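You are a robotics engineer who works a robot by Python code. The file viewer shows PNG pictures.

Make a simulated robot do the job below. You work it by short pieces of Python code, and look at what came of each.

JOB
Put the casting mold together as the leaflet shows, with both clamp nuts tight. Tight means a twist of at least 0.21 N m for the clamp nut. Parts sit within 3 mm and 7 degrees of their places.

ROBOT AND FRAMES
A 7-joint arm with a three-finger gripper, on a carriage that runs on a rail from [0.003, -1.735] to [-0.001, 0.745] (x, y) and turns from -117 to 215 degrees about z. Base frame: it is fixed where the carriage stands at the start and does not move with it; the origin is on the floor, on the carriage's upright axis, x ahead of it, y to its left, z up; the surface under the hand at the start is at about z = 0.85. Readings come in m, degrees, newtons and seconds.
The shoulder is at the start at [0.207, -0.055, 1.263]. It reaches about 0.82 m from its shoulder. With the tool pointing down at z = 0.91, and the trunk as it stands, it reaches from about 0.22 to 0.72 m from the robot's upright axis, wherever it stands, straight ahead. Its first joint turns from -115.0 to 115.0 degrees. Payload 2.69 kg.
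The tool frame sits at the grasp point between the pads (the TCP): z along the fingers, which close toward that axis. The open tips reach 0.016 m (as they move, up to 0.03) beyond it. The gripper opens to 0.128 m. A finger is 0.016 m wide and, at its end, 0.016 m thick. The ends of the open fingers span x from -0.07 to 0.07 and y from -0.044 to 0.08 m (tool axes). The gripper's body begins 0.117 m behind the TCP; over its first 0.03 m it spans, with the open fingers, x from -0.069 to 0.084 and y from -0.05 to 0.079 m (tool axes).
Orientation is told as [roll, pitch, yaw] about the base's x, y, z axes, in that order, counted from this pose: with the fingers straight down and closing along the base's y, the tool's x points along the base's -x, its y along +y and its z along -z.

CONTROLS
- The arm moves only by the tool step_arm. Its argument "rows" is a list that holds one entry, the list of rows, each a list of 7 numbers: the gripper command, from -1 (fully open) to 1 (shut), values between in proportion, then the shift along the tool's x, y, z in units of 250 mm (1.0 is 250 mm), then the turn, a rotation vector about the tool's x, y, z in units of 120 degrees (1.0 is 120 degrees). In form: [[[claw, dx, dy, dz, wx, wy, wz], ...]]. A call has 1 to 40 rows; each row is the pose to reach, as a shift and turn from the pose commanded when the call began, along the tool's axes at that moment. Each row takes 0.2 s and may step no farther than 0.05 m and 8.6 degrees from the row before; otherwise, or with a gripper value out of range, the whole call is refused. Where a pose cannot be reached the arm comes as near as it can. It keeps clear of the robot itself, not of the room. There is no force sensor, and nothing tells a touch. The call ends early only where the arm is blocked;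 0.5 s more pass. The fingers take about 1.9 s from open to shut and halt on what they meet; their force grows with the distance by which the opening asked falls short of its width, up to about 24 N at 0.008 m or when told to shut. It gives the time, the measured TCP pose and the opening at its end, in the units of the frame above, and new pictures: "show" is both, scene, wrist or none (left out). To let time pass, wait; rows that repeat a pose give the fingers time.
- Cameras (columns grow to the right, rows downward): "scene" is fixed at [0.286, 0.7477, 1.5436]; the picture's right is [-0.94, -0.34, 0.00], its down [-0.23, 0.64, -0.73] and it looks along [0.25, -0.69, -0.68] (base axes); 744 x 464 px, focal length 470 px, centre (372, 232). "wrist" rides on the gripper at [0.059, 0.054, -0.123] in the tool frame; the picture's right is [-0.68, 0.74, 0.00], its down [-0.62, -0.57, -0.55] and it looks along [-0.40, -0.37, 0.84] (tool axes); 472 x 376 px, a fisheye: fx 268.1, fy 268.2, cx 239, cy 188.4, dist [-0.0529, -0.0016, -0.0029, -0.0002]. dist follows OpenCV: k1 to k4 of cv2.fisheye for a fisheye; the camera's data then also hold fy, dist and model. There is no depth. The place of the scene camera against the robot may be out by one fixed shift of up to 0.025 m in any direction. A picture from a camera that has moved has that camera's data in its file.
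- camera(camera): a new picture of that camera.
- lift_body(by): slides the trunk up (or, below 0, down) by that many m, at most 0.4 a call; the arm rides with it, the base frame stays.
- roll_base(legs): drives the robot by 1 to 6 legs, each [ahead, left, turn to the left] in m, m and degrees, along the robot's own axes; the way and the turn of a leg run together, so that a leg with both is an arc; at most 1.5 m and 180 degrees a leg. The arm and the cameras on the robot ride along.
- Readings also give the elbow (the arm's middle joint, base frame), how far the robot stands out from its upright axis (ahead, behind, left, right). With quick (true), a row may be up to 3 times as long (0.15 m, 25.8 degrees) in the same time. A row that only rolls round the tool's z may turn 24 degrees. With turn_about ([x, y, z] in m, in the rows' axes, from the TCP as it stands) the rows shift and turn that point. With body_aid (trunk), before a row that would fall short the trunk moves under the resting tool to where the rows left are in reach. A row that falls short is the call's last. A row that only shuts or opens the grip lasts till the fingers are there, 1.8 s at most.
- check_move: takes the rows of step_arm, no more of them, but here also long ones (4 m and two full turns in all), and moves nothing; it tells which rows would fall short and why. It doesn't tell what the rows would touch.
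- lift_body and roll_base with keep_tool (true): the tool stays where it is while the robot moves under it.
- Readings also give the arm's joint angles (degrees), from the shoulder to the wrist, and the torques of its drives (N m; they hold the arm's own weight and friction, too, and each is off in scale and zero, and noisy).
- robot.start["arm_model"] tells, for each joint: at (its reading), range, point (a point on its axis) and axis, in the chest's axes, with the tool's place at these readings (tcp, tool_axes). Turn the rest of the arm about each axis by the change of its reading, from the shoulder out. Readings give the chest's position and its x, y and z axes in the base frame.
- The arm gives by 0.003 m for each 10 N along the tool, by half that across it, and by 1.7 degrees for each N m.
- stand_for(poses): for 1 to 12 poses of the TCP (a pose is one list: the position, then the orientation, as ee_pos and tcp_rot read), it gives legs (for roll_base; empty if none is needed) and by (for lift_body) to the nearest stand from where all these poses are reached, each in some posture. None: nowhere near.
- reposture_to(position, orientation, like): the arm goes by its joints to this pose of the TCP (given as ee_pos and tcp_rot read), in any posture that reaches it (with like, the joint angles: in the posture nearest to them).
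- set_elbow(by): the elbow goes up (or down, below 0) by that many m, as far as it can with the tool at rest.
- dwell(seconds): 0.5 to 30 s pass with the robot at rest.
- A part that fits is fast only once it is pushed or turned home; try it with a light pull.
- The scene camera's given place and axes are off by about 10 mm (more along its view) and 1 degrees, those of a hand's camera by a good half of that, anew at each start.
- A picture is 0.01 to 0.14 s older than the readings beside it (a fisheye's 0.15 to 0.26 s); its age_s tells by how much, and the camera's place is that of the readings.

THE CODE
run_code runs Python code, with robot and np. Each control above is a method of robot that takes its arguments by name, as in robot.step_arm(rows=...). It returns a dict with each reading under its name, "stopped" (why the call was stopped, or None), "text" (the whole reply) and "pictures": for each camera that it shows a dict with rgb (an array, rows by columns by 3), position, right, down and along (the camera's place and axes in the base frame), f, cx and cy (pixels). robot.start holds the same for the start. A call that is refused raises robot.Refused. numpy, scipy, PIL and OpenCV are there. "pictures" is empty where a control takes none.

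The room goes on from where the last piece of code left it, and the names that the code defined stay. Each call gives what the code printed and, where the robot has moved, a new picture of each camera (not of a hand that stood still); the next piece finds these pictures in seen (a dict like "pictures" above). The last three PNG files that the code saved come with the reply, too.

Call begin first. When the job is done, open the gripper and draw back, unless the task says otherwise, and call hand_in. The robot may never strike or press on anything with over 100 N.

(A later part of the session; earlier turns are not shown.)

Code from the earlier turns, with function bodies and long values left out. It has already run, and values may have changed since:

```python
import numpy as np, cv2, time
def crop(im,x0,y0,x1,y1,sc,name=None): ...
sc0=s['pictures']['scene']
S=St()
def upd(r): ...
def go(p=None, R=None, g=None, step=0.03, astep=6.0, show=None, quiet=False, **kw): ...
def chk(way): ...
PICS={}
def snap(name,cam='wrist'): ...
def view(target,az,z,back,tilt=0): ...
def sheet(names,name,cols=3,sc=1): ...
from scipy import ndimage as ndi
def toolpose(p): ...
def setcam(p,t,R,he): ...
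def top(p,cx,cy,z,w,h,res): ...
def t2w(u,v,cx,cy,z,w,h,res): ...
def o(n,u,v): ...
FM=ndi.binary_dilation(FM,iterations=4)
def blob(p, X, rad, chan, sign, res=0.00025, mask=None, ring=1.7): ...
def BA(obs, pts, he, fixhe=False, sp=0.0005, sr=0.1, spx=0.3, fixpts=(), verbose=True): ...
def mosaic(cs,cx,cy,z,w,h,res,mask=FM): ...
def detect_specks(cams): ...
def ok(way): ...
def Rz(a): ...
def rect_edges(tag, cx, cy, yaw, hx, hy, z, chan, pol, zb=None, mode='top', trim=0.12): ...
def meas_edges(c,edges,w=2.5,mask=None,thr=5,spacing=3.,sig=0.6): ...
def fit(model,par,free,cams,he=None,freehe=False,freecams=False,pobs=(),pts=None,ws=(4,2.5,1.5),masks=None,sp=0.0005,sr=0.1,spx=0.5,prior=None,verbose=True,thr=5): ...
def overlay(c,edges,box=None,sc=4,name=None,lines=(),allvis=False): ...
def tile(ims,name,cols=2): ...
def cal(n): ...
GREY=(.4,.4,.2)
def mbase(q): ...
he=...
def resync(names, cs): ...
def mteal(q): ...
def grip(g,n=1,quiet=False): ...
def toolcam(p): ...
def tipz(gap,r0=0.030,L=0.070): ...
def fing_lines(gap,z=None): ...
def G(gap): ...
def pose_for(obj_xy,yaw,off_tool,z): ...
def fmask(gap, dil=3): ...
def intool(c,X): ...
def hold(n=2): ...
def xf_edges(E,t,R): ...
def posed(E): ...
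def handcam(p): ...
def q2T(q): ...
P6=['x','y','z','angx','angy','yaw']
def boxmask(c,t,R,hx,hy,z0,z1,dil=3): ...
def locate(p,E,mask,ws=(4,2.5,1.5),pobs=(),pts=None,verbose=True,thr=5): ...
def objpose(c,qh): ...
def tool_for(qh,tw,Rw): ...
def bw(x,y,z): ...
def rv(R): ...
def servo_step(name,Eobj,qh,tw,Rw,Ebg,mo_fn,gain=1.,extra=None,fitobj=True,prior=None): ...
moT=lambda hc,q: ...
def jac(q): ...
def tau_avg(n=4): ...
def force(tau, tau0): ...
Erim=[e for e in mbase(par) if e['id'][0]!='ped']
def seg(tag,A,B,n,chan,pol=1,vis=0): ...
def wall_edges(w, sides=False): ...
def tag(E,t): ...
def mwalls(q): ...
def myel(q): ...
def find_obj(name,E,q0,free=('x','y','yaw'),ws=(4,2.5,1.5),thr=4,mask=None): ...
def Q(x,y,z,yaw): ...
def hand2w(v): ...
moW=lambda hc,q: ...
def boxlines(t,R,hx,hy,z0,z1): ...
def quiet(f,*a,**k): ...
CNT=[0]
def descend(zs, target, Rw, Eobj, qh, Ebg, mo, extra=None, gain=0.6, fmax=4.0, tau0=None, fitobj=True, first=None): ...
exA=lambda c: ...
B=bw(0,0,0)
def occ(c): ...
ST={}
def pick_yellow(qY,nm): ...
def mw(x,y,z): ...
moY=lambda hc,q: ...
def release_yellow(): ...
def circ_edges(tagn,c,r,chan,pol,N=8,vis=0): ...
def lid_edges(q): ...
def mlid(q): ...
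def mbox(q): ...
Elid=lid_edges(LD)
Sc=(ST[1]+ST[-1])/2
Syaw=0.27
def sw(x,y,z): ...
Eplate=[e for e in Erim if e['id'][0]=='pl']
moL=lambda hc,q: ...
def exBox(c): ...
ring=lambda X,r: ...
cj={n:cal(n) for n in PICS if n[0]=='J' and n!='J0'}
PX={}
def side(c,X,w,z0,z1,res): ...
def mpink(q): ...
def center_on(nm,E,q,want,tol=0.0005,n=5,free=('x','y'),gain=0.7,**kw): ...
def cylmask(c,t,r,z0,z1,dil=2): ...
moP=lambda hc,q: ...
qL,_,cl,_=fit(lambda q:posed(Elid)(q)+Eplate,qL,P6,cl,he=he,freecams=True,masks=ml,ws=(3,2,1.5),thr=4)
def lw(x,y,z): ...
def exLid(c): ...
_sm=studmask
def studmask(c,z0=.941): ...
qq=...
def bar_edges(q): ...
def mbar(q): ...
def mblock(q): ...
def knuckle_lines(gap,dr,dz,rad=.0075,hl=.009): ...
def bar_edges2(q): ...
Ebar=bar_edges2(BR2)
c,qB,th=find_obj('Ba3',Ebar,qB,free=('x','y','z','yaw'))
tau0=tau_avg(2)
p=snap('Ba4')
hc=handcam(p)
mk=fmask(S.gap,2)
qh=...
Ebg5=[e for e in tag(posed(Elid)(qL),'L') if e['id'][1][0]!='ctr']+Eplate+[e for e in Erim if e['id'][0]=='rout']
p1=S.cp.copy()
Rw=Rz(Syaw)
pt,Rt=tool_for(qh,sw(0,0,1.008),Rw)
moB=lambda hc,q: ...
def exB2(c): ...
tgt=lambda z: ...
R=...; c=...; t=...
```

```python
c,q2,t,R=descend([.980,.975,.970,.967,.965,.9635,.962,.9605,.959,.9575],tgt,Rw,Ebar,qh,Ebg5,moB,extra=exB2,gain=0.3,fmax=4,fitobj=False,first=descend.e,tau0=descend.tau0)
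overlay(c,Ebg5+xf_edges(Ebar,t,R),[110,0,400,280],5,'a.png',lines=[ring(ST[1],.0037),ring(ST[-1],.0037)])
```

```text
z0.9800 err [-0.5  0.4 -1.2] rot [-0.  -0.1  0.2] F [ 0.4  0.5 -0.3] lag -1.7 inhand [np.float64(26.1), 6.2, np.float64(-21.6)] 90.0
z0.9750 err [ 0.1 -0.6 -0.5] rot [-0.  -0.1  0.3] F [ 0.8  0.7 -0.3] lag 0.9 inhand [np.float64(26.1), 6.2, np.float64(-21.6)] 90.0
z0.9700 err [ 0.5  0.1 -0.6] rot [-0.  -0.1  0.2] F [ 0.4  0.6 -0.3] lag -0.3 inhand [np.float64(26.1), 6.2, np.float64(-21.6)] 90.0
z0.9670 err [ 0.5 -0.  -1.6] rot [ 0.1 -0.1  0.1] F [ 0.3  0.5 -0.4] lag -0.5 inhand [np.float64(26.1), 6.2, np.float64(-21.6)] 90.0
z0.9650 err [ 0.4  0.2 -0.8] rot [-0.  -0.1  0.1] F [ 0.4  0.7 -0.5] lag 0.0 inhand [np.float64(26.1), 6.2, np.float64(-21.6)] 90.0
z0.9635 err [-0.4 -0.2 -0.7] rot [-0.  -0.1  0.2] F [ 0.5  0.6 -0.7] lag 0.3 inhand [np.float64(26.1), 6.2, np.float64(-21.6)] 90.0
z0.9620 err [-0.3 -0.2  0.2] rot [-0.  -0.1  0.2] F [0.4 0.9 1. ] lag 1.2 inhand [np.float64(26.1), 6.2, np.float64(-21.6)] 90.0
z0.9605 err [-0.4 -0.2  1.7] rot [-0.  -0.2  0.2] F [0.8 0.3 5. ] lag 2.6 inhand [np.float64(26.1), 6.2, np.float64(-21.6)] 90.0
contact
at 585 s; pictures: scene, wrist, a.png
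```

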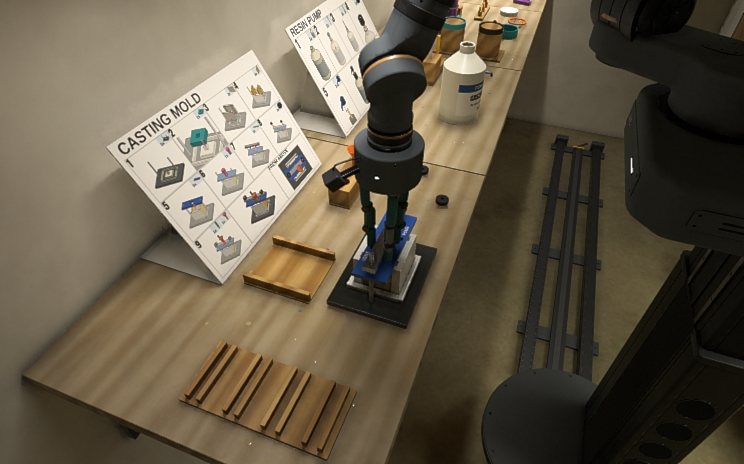

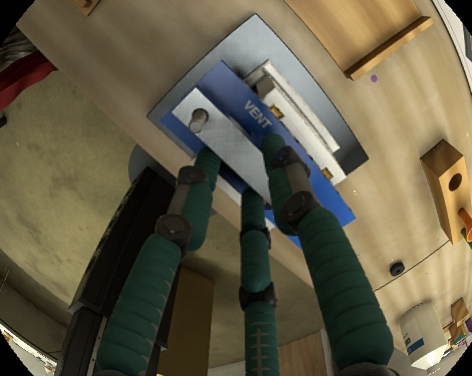

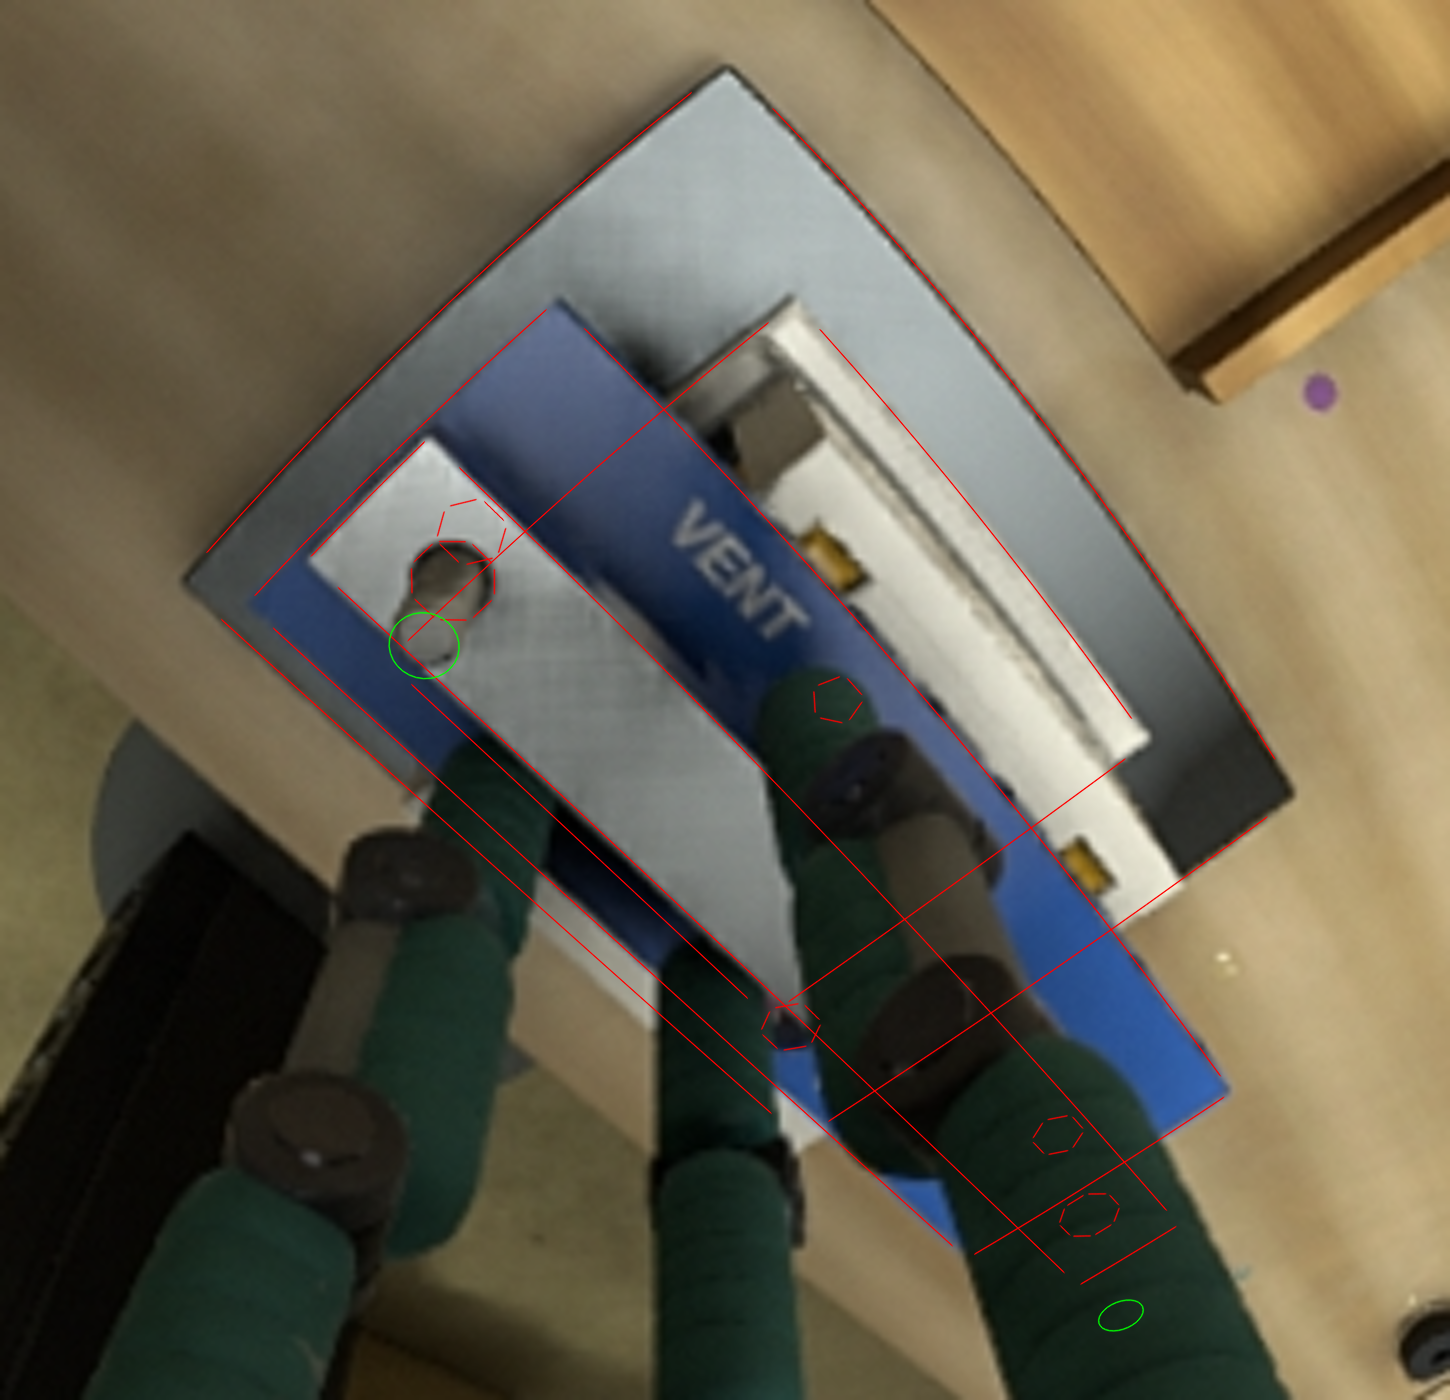

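```python
go(S.cp+[0,0,0.002]); grip(G(0.040)); grip(G(0.052),2)
p1=S.cp.copy(); p1[2]=1.01; go(p1,step=0.006); p1[2]=1.04; go(p1); grip(-1,2)
s1=ST[1]; s2=ST[-1]
vs=[(s1,-130,1.035,-0.04,0),(s1,-60,1.035,0.03,0),(B,0,1.035,0.05,0),(s2,-40,1.035,-0.05,0),(s2,30,1.035,0.02,0),(s2,100,1.035,0.0,0),(s1,80,1.035,-0.03,0)]
for i,v in enumerate(vs):
    p_,R_=view(*v)
    if not ok([(p_,R_)]): continue
    go(p_,R_); hold(); snap('M%d'%i)
cm={n:cal(n) for n in PICS if n[0]=='M'}
qq=dict(qL); qq.update(bx=Sc[0],by=Sc[1],bz=.9622,byaw=.3)
def mLB(q):
    EL=[e for e in posed(Elid)(q) if e['id'][0] in('lid','pour','vent')]
    return EL+Eplate+xf_edges([e for e in Ebar if e['id'][0]=='bar'],np.array([q['bx'],q['by'],q['bz']]),Rz(q['byaw']))
qq,_,cm,_=fit(mLB,qq,['x','y','z','yaw','bx','by','bz','byaw'],cm,he=he,freecams=True,masks={n:FM|studmask(c,.962) for n,c in cm.items()},ws=(3,2,1.5),thr=4)
def ticks(im):
    im=im.copy(); h,w=im.shape[:2]; cv2.circle(im,(w//2,h//2),int(.0032/.00008),(0,255,0),1); return im
tile([ticks(top(c,*s_,.018,.018,.00008)) for s_ in (s1,s2) for n,c in cm.items()],'a.png',7)
tile([side(c,s_,.03,.95,1.0,.00014) for s_ in (s1,s2) for n,c in cm.items()],'b.png',7)
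```

```text
t585.8 p [0.4773, 0.2018, 0.9848] rot [0.2, 0.1, -89.5] gap 0.0343 err [1.2 1.7 0.7] [ 0.1 -0.2  0.2] q [32.2, -73.7, 51.7, 103.5, -7.4, 28.5, 123.9]
g 0.375 gap 0.0405 p [0.4772 0.2017 0.9848] t 586.4
g 0.1875 gap 0.0525 p [0.4772 0.2017 0.9848] t 587.2
t588.7 p [0.4763, 0.2002, 1.0098] rot [0.2, 0.2, -89.7] gap 0.0525 err [ 0.2  0.1 -0.2] [ 0.2 -0.2  0. ] q [31.8, -73.2, 47.4, 104.5, -8.4, 32.2, 122.9]
t589.5 p [0.4754, 0.2011, 1.039] rot [0.2, 0.2, -89.7] gap 0.0521 err [-0.7  1.  -1. ] [ 0.2 -0.2  0. ] q [31.2, -72.6, 42.6, 105.4, -9.6, 36.9, 121.6]
g -1 gap 0.1276 p [0.4749 0.2008 1.0393] t 591.1
t591.9 p [0.4579, 0.2162, 1.0341] rot [0.2, 0.0, -87.7] gap 0.1276 err [ 1.3 -0.4 -0.9] [ 0.  -0.2 -0.3] q [30.1, -75.2, 42.6, 106.9, -9.3, 35.1, 124.0]
t595.2 p [0.4666, 0.2741, 1.0371] rot [-0.1, 0.0, -17.1] gap 0.1276 err [-0.7  0.9  2.1] [-0.1  0.   0.3] q [20.4, -68.9, 45.6, 99.3, -10.7, 40.9, 55.0]
t598.1 p [0.4314, 0.174, 1.0355] rot [-0.2, -0.1, 42.7] gap 0.1276 err [-1.2 -1.3  0.5] [-0.1 -0.2  0.1] q [35.0, -78.5, 38.6, 117.1, -7.6, 28.0, -6.1]
t600.5 p [0.5212, 0.0731, 1.0344] rot [0.1, -0.3, 2.4] gap 0.1276 err [-0.1  1.7 -0.6] [ 0.1 -0.3 -0.2] q [39.8, -61.8, 42.5, 107.6, -8.7, 34.4, 10.5]
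t603.9 p [0.4645, 0.0938, 1.0368] rot [-0.3, 0.0, 72.8] gap 0.1276 err [-1.2  0.2  1.8] [-0.1 -0.3  0.2] q [43.8, -73.9, 38.8, 116.8, -7.6, 27.9, -49.2]
t607.1 p [0.4819, 0.1044, 1.0351] rot [-0.1, 0.1, 142.9] gap 0.1276 err [-1.1  0.8  0.1] [ 0.  -0.1  0.3] q [40.1, -69.6, 40.1, 113.4, -7.9, 30.6, -121.2]
t609.4 p [0.4859, 0.2769, 1.0344] rot [-0.2, 0.0, 122.7] gap 0.1276 err [-1.6  0.1 -0.6] [ 0.1 -0.2  0.1] q [20.2, -67.0, 47.6, 94.9, -11.4, 43.3, -87.1]
edges 610 med px 0.18 x=481.89(0.10) y=176.03(0.12) z=942.77(0.20) yaw=0.26(0.06) bx=482.49(0.10) by=175.50(0.14) bz=962.66(0.26) byaw=0.47(0.07)
pose rms [0.41 0.35 0.36 0.09 0.1  0.04]
at 610 s; pictures: scene, wrist, a.png, b.png
```

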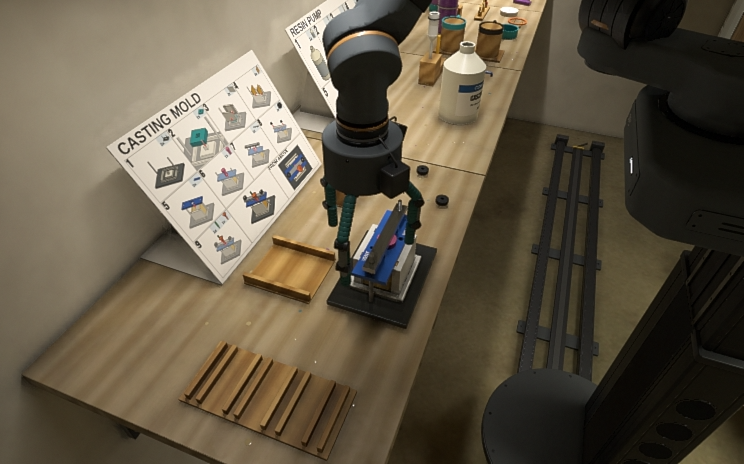

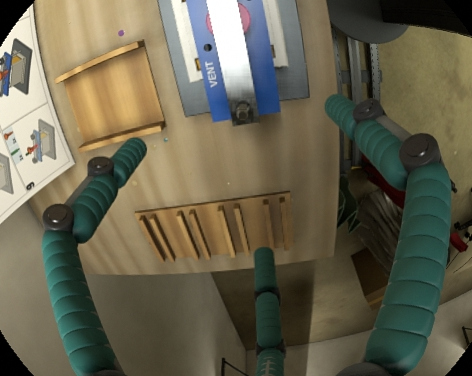

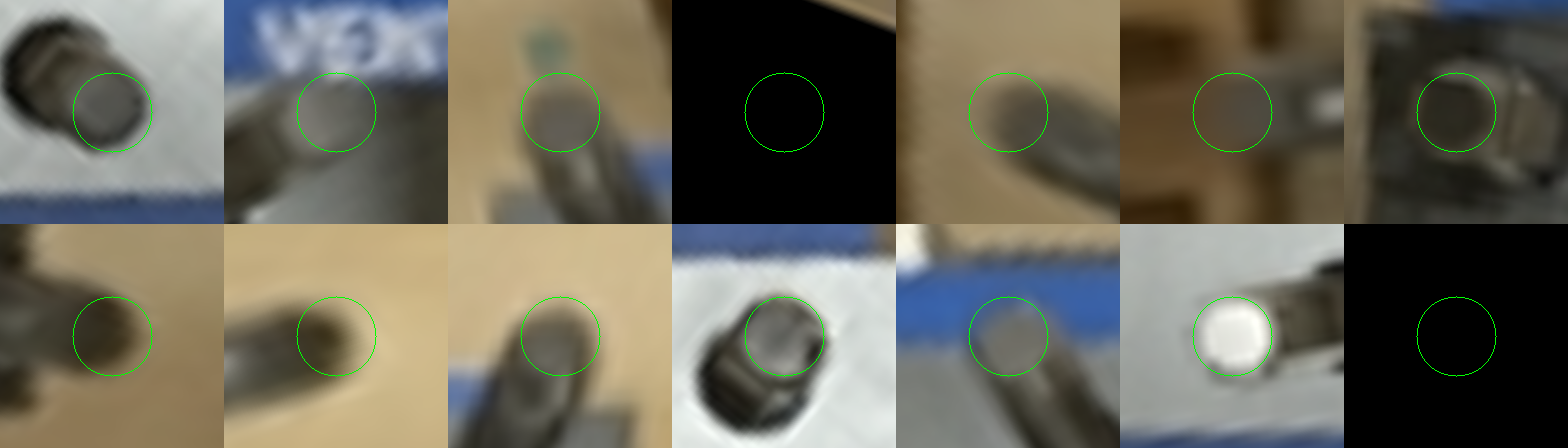

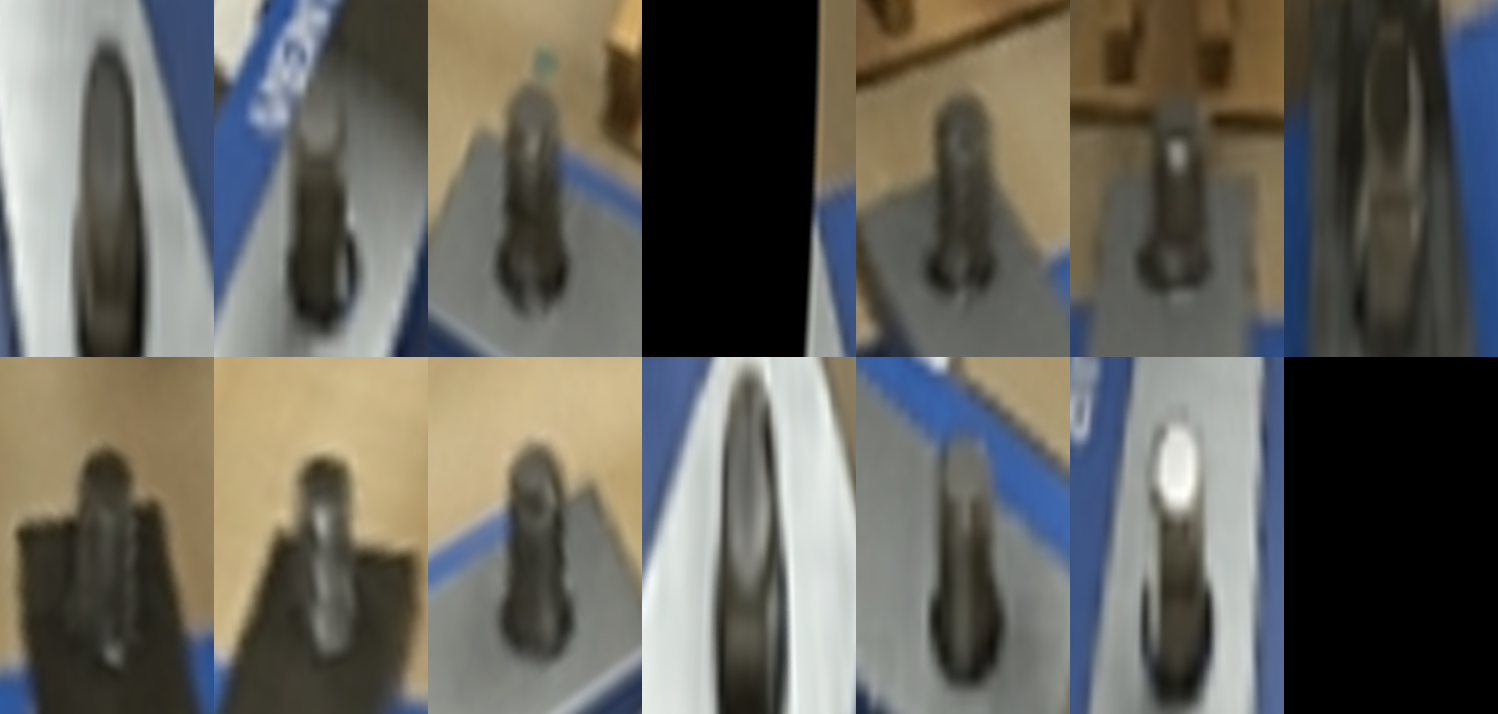

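```python
ST[1][2]=ST[-1][2]=0.9843
cn=dict(cj)
for n in ['P1','P3']: cn[n]=cal(n)
def nut_edges(r,hr):
    return circ_edges('o',[0,0,0],r,GREY,-1,10,vis=-1)+circ_edges('h',[0,0,0],hr,GREY,-1,6,vis=0)
NU={}
for k in ('n1','n2'):
    q=dict(x=PX[k][0],y=PX[k][1],z=.8625,r=.0125)
    def mn(q):
        t=np.array([q['x'],q['y'],q['z']])
        return circ_edges('o',t,q['r'],GREY,-1,10,vis=-1)+circ_edges('b',[t[0],t[1],.85],q['r'],GREY,-1,10,vis=1)
    q,_,_,_=fit(mn,q,list(q),cn,masks={n:(FM if n[0]=='J' else fmask(c['gap'])) for n,c in cn.items()},ws=(3,2,1.5)); NU[k]=q
def bright(im,g=.55): return (255*(im/255.)**g).astype(np.uint8)
tile([bright(top(cn[n],NU['n1']['x'],NU['n1']['y'],NU['n1']['z'],.04,.04,.0001)) for n in ['P1','P3','J1','J3']]+[bright(side(c,[NU['n1']['x'],NU['n1']['y'],0],.04,.835,.875,.0001)) for c in [cal('Ba4'),cal('X%d'%CNT[0]),cn['J5'],cn['J6']]],'a.png',4)
crop(sc0['rgb'],405,155,460,215,14,'b.png')
```

```text
edges 104 med px 0.42 x=513.32(0.10) y=-175.07(0.10) z=866.11(0.41) r=13.91(0.09)
edges 79 med px 0.56 x=439.36(0.14) y=-79.43(0.12) z=867.85(0.47) r=13.56(0.11)
at 610 s; pictures: a.png, b.png
```

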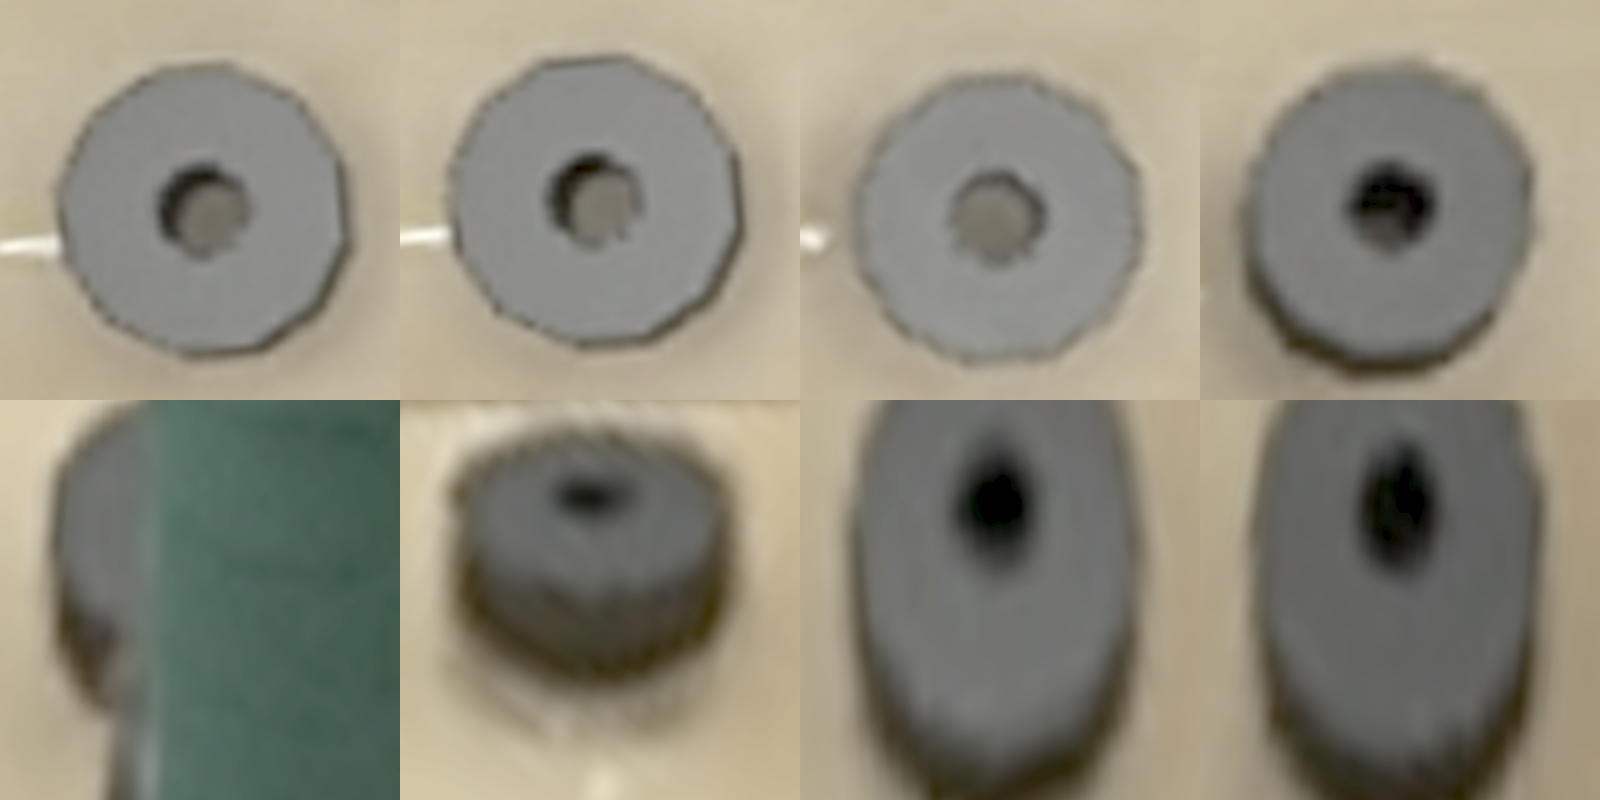

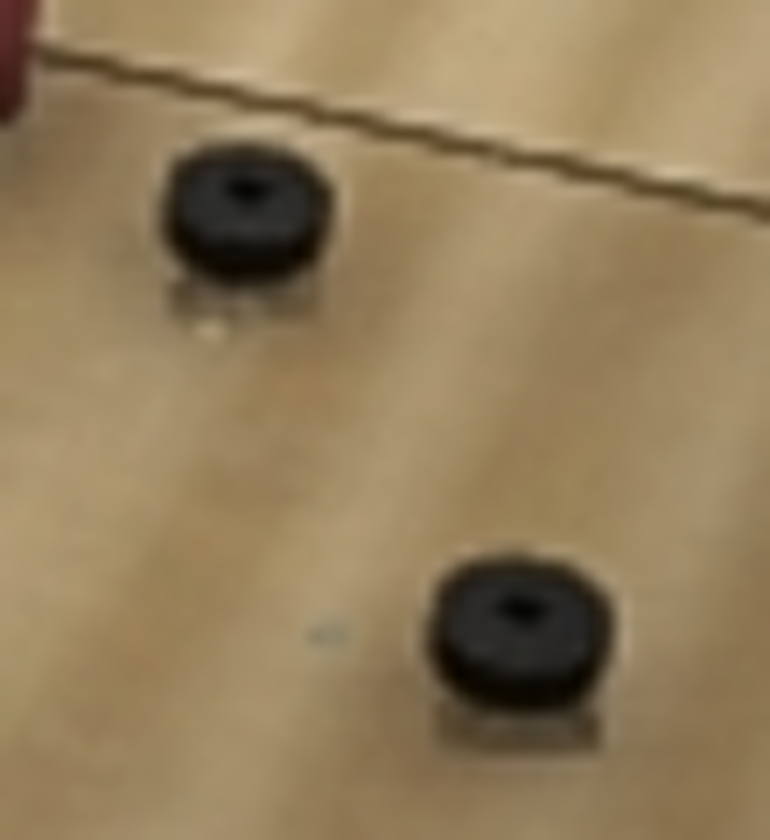

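```python
def nut_edges(q):
    E=[]; r=q['r']; h=r*np.tan(np.radians(15))*0.75
    for k in range(12):
        an=np.radians(30*k); n=np.array([np.cos(an),np.sin(an),0]); t=np.array([-n[1],n[0],0])
        E.append(seg(('far',k),n*r-t*h,n*r+t*h,n,GREY,-1,-1))
        E.append(seg(('bot',k),n*r-t*h-[0,0,q['h']],n*r+t*h-[0,0,q['h']],n,GREY,-1,1))
    return E+circ_edges('h',[0,0,0],q['hr'],GREY,-1,6)
def mnut(q): return xf_edges(nut_edges(q),np.array([q['x'],q['y'],q['z']]),Rz(q['yaw']))
n2=NU['n2']
go([0.47,0.05,1.05],90)
grip(G(0.06))
for i,(dx,dy,z,yw) in enumerate([(0.05,0.06,0.95,90),(0,0,0.93,90),(0,0,0.93,20),(0,0,0.93,150)]):
    tp_=[n2['x']+dx,n2['y']+dy,z]
    if i==0: go([tp_[0],tp_[1],1.03],yw)
    if not ok([(tp_,yw)]): continue
    go(tp_,yw); hold(); snap('N%d'%i)
cn={n:cal(n) for n in ['N0','N1','N2','N3']}
tile([bright(top(c,n2['x'],n2['y'],.864,.05,.05,.000125)) for c in cn.values()],'a.png',4)
```

```text
t612.2 p [0.4689, 0.0506, 1.0501] rot [-0.1, 0.0, 90.2] gap 0.1276 err [-1.1  0.6  0.1] [ 0.  -0.1  0.2] q [45.7, -68.8, 35.2, 119.5, -7.5, 29.3, -74.6]
g 0.0625 gap 0.0597 p [0.4693 0.0498 1.0512] t 613.4
t614.5 p [0.49, -0.0189, 1.0296] rot [0.0, 0.0, 90.0] gap 0.0597 err [ 0.6  0.5 -0.4] [-0. -0. -0.] q [54.0, -66.2, 41.5, 113.7, -7.1, 28.9, -85.5]
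t615.6 p [0.4912, -0.017, 0.9507] rot [0.1, 0.1, 90.2] gap 0.0597 err [1.8 2.4 0.7] [-0.1  0.1  0.2] q [53.8, -66.3, 55.5, 110.5, -4.3, 16.2, -81.6]
t617.2 p [0.4393, -0.0788, 0.9295] rot [0.0, 0.0, 90.1] gap 0.0597 err [-0.1  0.6 -0.5] [0.  0.  0.1] q [63.5, -68.5, 57.4, 118.9, -1.0, 4.2, -86.3]
t620.6 p [0.4393, -0.0785, 0.9299] rot [0.0, -0.1, 20.0] gap 0.0597 err [-0.1  0.9 -0.1] [ 0.  -0.1  0. ] q [60.9, -65.3, 54.5, 121.9, 0.0, 4.2, -17.8]
t625.9 p [0.4395, -0.0786, 0.9295] rot [-0.2, 0.2, 150.3] gap 0.0597 err [ 0.1  0.8 -0.5] [ 0.1 -0.3  0.3] q [61.5, -66.1, 53.5, 122.0, -1.9, 5.1, -146.3]
at 626 s; pictures: scene, wrist, a.png
```

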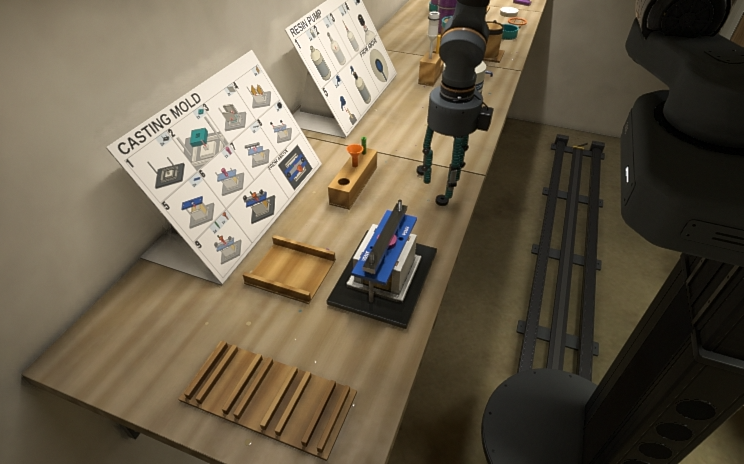

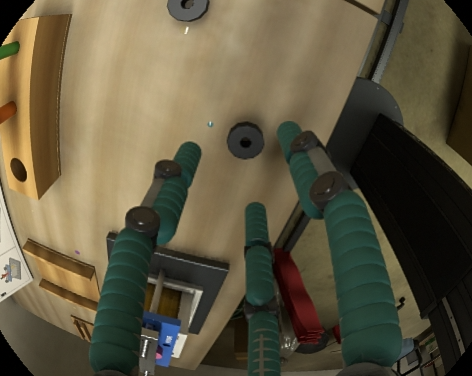

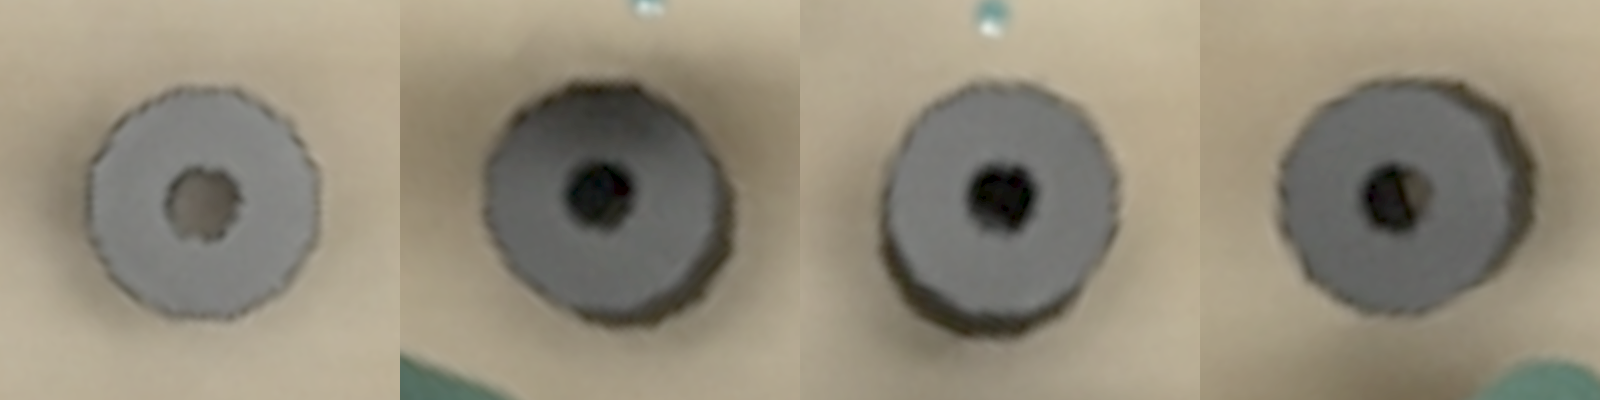

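```python
NQ=dict(x=n2['x'],y=n2['y'],z=.864,yaw=0,r=.0142,h=.013,hr=.0045)
NQ,_,cn,_=fit(mnut,NQ,list(NQ),cn,he=he,freecams=True,masks=fmask(.06),ws=(2,1.5),thr=4)
tile([bright(overlay(c,mnut(NQ),sc=9)) for c in cn.values()],'a.png',2)
go(S.cp+[0,0,0.04])
cp0=S.cp.copy(); cR0=S.cR.copy(); pb=S.p.copy()
r=robot.lift_body(by=-0.08,keep_tool=True); upd(r); print(r['text'])
```

```text
edges 114 med px 0.11 x=439.35(0.30) y=-79.51(0.30) z=864.86(0.89) yaw=-1.19(1.76) r=14.74(0.10) h=8.26(0.57) hr=4.43(0.10)
pose rms [0.27 0.18 0.12 0.01 0.02 0.01]
t627.2 p [0.439, -0.078, 0.9706] rot [-0.1, 0.2, 150.0] gap 0.0597 err [-0.4  1.4  0.6] [-0.  -0.2  0. ] q [60.9, -65.4, 45.4, 125.0, -3.0, 10.9, -148.0]
t: 629.1
ee_pos: [0.4392, -0.0779, 0.9708]
tcp_rot: [-0.1, 0.2, 150.0]
finger_gap: 0.0597
joint angles: [58.4, -62.3, 29.2, 126.9, -7.0, 27.4, -153.0]
joint torques: [-0.25, -1.04, -10.63, -3.37, 0.02, -0.07, -0.08]
elbow: [0.3134, -0.0896, 1.4477]
trunk travel left (down, up): [-0.834, 0.156]
robot x, y, heading: [0.0011, 0.0334, -0.1]
stands out: [0.508, 0.219, 0.919, 1.981]
chest position: [-0.0003, 0.0358, 1.2148]
chest axes: [[1.0, -0.0016, 0.0], [0.0016, 1.0, 0.0], [0.0, 0.0, 1.0]]
at 629 s; pictures: scene, wrist, a.png
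```

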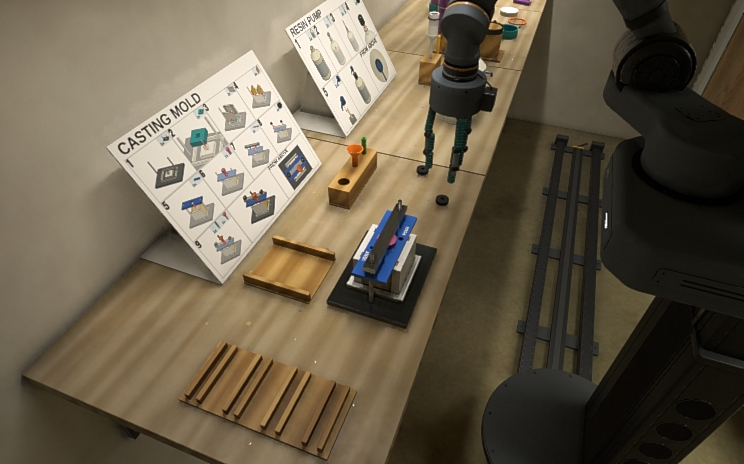

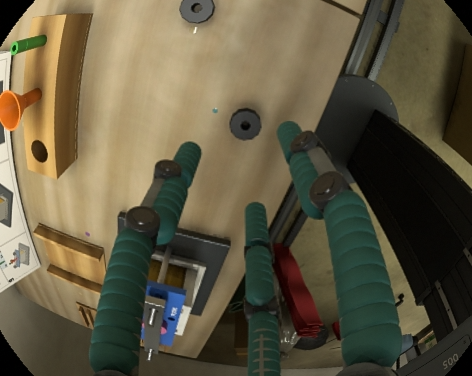

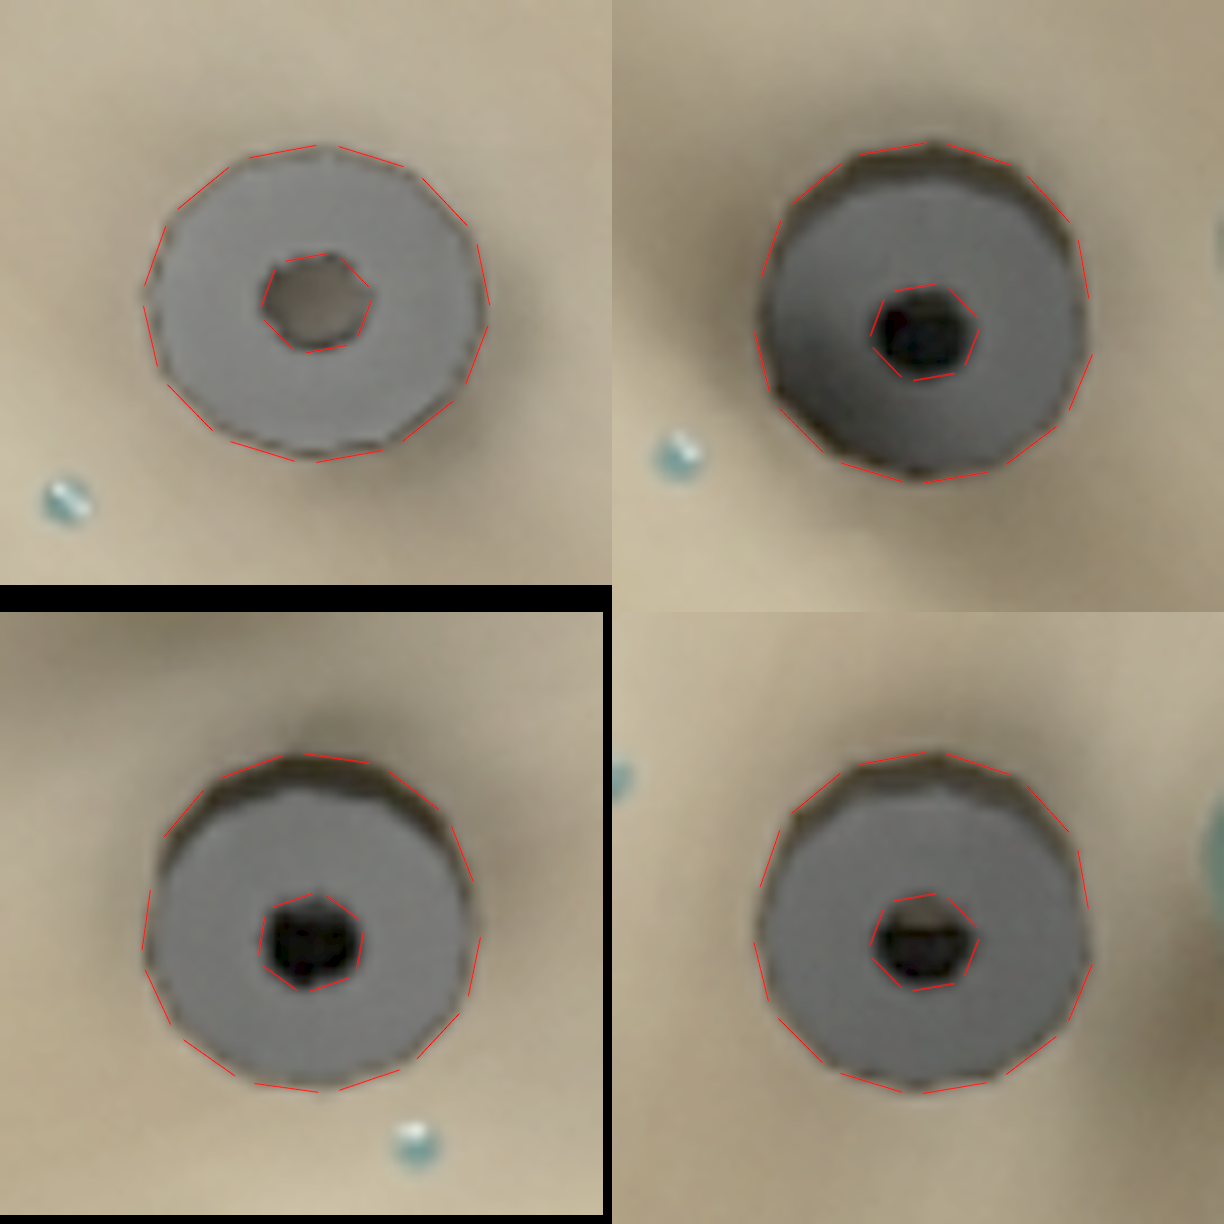

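```python
NQ.update(h=.0085)
Enut=nut_edges(NQ)
def pick_nut(qN,yw,nm):
    grip(G(0.046))
    go([qN['x'],qN['y'],0.92],yw,step=0.02); hold(3)
    c,qN,th=find_obj(nm+'a',Enut,qN,free=('x','y','yaw'),ws=(5,2.5,1.5))
    assert np.abs(th[:2]).max()<0.004
    p1=S.cp+hand2w(th*[.6,.6,0]); p1[2]=0.8831; go(p1,step=0.008); hold()
    c,qN,th=center_on(nm+'b',Enut,qN,np.zeros(3),tol=0.0007,n=3,free=('x','y','yaw'))
    tau0=tau_avg(2)
    for gp in (0.038,0.033,0.029,0.020): grip(G(gp))
    print(force(tau_avg(2),tau0).round(2))
    p1=S.cp.copy(); p1[2]=0.92; go(p1,step=0.008); hold()
    p=snap(nm+'c'); hc=handcam(p); mk=fmask(S.gap,0)
    qh=Q(0,0,th[2],0)
    qh,_,_,_=fit(posed(Enut),qh,['x','y','z'],{'a':hc},masks=mk,ws=(3,2,1.5),thr=3,prior={'z':(th[2],.0006)})
    return qh,hc
qN=Q(NQ['x'],NQ['y'],.865,NQ['yaw'])
qh,hc=pick_nut(qN,148.8,'N4')
hc['rgb']=bright(hc['rgb'])
overlay(hc,posed(Enut)(qh),[195,110,300,215],10,'a.png')
```

```text
g 0.28125 gap 0.0456 p [ 0.4392 -0.0779  0.9709] t 629.9
t630.9 p [0.4402, -0.0784, 0.9202] rot [0.1, 0.0, 148.8] gap 0.0456 err [0.8 1.1 0.2] [-0.1  0.1  0. ] q [58.9, -63.0, 38.9, 126.7, -4.3, 16.7, -148.9]
edges 28 med px 0.1 x=439.82(0.11) y=-79.31(0.11) yaw=-2.77(3.47)
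N4a in hand [ -0.8   0.8 -54.9] rel yaw [  -0.    -0.  -151.5]
t633.0 p [0.4392, -0.079, 0.8822] rot [0.0, 0.0, 148.6] gap 0.0456 err [-0.3  1.2 -0.9] [ 0.   0.  -0.2] q [59.4, -63.5, 46.3, 125.4, -2.6, 9.7, -146.9]
edges 27 med px 0.15 x=439.05(0.10) y=-80.22(0.10) yaw=-1.25(2.92)
N4b in hand [ -0.8   1.2 -17.1] rel yaw [ 0.0e+00 -1.0e-01 -1.5e+02]
edges 26 med px 0.13 x=438.61(0.11) y=-79.85(0.10) yaw=-1.36(3.07)
N4b in hand [  0.2   0.3 -17.8] rel yaw [-0.000e+00 -1.000e-01 -1.501e+02]
g 0.40625 gap 0.0376 p [ 0.4389 -0.0798  0.8824] t 635.6
g 0.484375 gap 0.0326 p [ 0.4389 -0.0798  0.8824] t 636.2
g 0.546875 gap 0.0287 p [ 0.4389 -0.0798  0.8824] t 636.8
g 0.6875 gap 0.0286 p [ 0.4389 -0.0798  0.8824] t 637.6
[ 0.18 -0.31 -0.05  0.    0.04 -0.01]
t639.6 p [0.4389, -0.0787, 0.9204] rot [0.0, 0.0, 148.6] gap 0.0286 err [-0.6  2.5  0.4] [ 0.   0.  -0.2] q [58.6, -62.3, 38.8, 127.0, -4.3, 16.5, -149.1]
Traceback (most recent call last):
  File "code79", line 20, in <module>
    qh,hc=pick_nut(qN,148.8,'N4')
          ~~~~~~~~^^^^^^^^^^^^^^^
  File "code79", line 17, in pick_nut
    qh,_,_,_=fit(posed(Enut),qh,['x','y','z'],{'a':hc},masks=mk,ws=(3,2,1.5),thr=3,prior={'z':(th[2],.0006)})
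             ~~~^^^^^^^^^^^^^^^^^^^^^^^^^^^^^^^^^^^^^^^^^^^^^^^^^^^^^^^^^^^^^^^^^^^^^^^^^^^^^^^^^^^^^^^^^^^^^
ValueError: need at least one array to concatenate
at 640 s; pictures: scene, wrist
```

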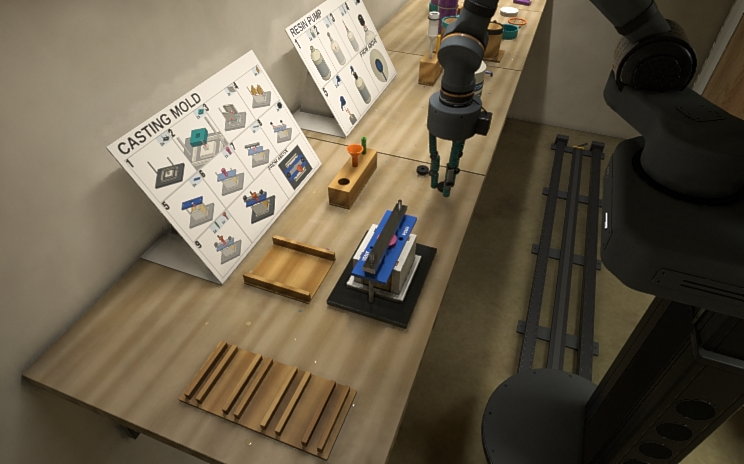

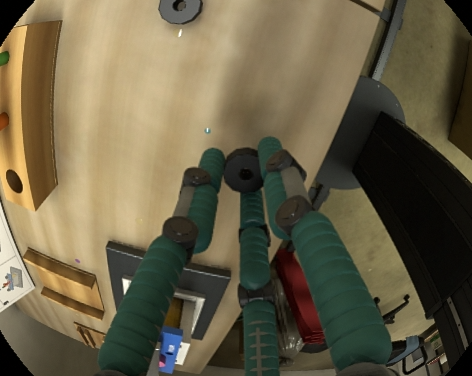

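```python
hc=handcam(PICS['N4c']); qh=Q(0,0,-.0177,0); t,R=q2T(qh)
hc['rgb']=bright(hc['rgb'])
overlay(hc,posed(Enut)(qh),[195,110,300,215],8,'b.png',lines=[ring(t+[0,0,-.015],.0044)])
qL.update(x=qq['x'],y=qq['y'],z=qq['z'],yaw=qq['yaw'])
Ebg6=mLB(qq)+[e for e in Erim if e['id'][0]=='rout']
def barmask(c): 
    t=np.array([qq['bx'],qq['by'],qq['bz']]); R=Rz(qq['byaw'])
    return boxmask(c,t,R,.011,.0875,-.02,0,1)&~boxmask(c,t,R,.011,.0875,-.0001,0,3)
def exN(c): return exB2(c)&~boxmask(c,np.array([qq['bx'],qq['by'],qq['bz']]),Rz(qq['byaw']),.011,.0875,-.0001,0,3)|barmask(c)
moN=lambda hc,q: cylmask(hc,q2T(q)[0],.0155,-.01,0)
def studmask(c,z0=.962): return _sm(c,z0)
p1=S.cp.copy(); p1[2]=1.06; go(p1)
stud=ST[-1].copy(); tgt=lambda z: np.array([stud[0],stud[1],z])
Rw=Rz(178.8)
pt,Rt=tool_for(qh,tgt(1.04),Rw); go(pt,Rt)
pt,Rt=tool_for(qh,tgt(1.012),Rw); go(pt,Rt,step=0.008); hold()
c,q2,t,R=descend([1.009,1.006,1.004],tgt,Rw,Enut,qh,Ebg6,moN,extra=exN,gain=0.6,fmax=2.2,fitobj=False)
c['rgb']=bright(c['rgb'],.75)
overlay(c,Ebg6,[110,0,400,280],5,'a.png',lines=[ring(stud,.0037),ring(t,.0044)])
```

```text
t641.6 p [0.4389, -0.0801, 1.0602] rot [0.0, 0.1, 148.7] gap 0.0286 err [-0.6  1.1  0.2] [-0.1 -0.1 -0.1] q [54.6, -57.1, 14.1, 122.6, -13.3, 50.5, -159.6]
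t643.4 p [0.4828, 0.1063, 1.0578] rot [-0.1, 0.0, 178.6] gap 0.0286 err [-0.2  2.7  0.1] [ 0.1 -0.  -0.2] q [34.0, -62.3, 21.5, 111.1, -14.6, 55.3, -165.1]
t644.5 p [0.482, 0.105, 1.0284] rot [-0.2, 0.0, 178.6] gap 0.0286 err [-1.   1.4 -1.3] [ 0.2 -0.  -0.2] q [34.9, -63.3, 25.2, 113.3, -12.4, 48.3, -163.1]
z1.0090 err [ 0.4  1.9 -1. ] rot [ 0.1  0.1 -0.3] F [0. 0. 0.] lag -0.4 inhand [0.0, 0.0, -17.7] 0
z1.0060 err [ 0.9  0.6 -1.2] rot [ 0.2  0.1 -0.3] F [ 0.2  0.2 -0.3] lag -1.0 inhand [0.0, 0.0, -17.7] 0
z1.0040 err [-0.5  0.4 -0.7] rot [ 0.1  0.2 -0.3] F [ 0.1  0.1 -0.3] lag 0.1 inhand [0.0, 0.0, -17.7] 0
at 649 s; pictures: scene, wrist, b.png, a.png
```

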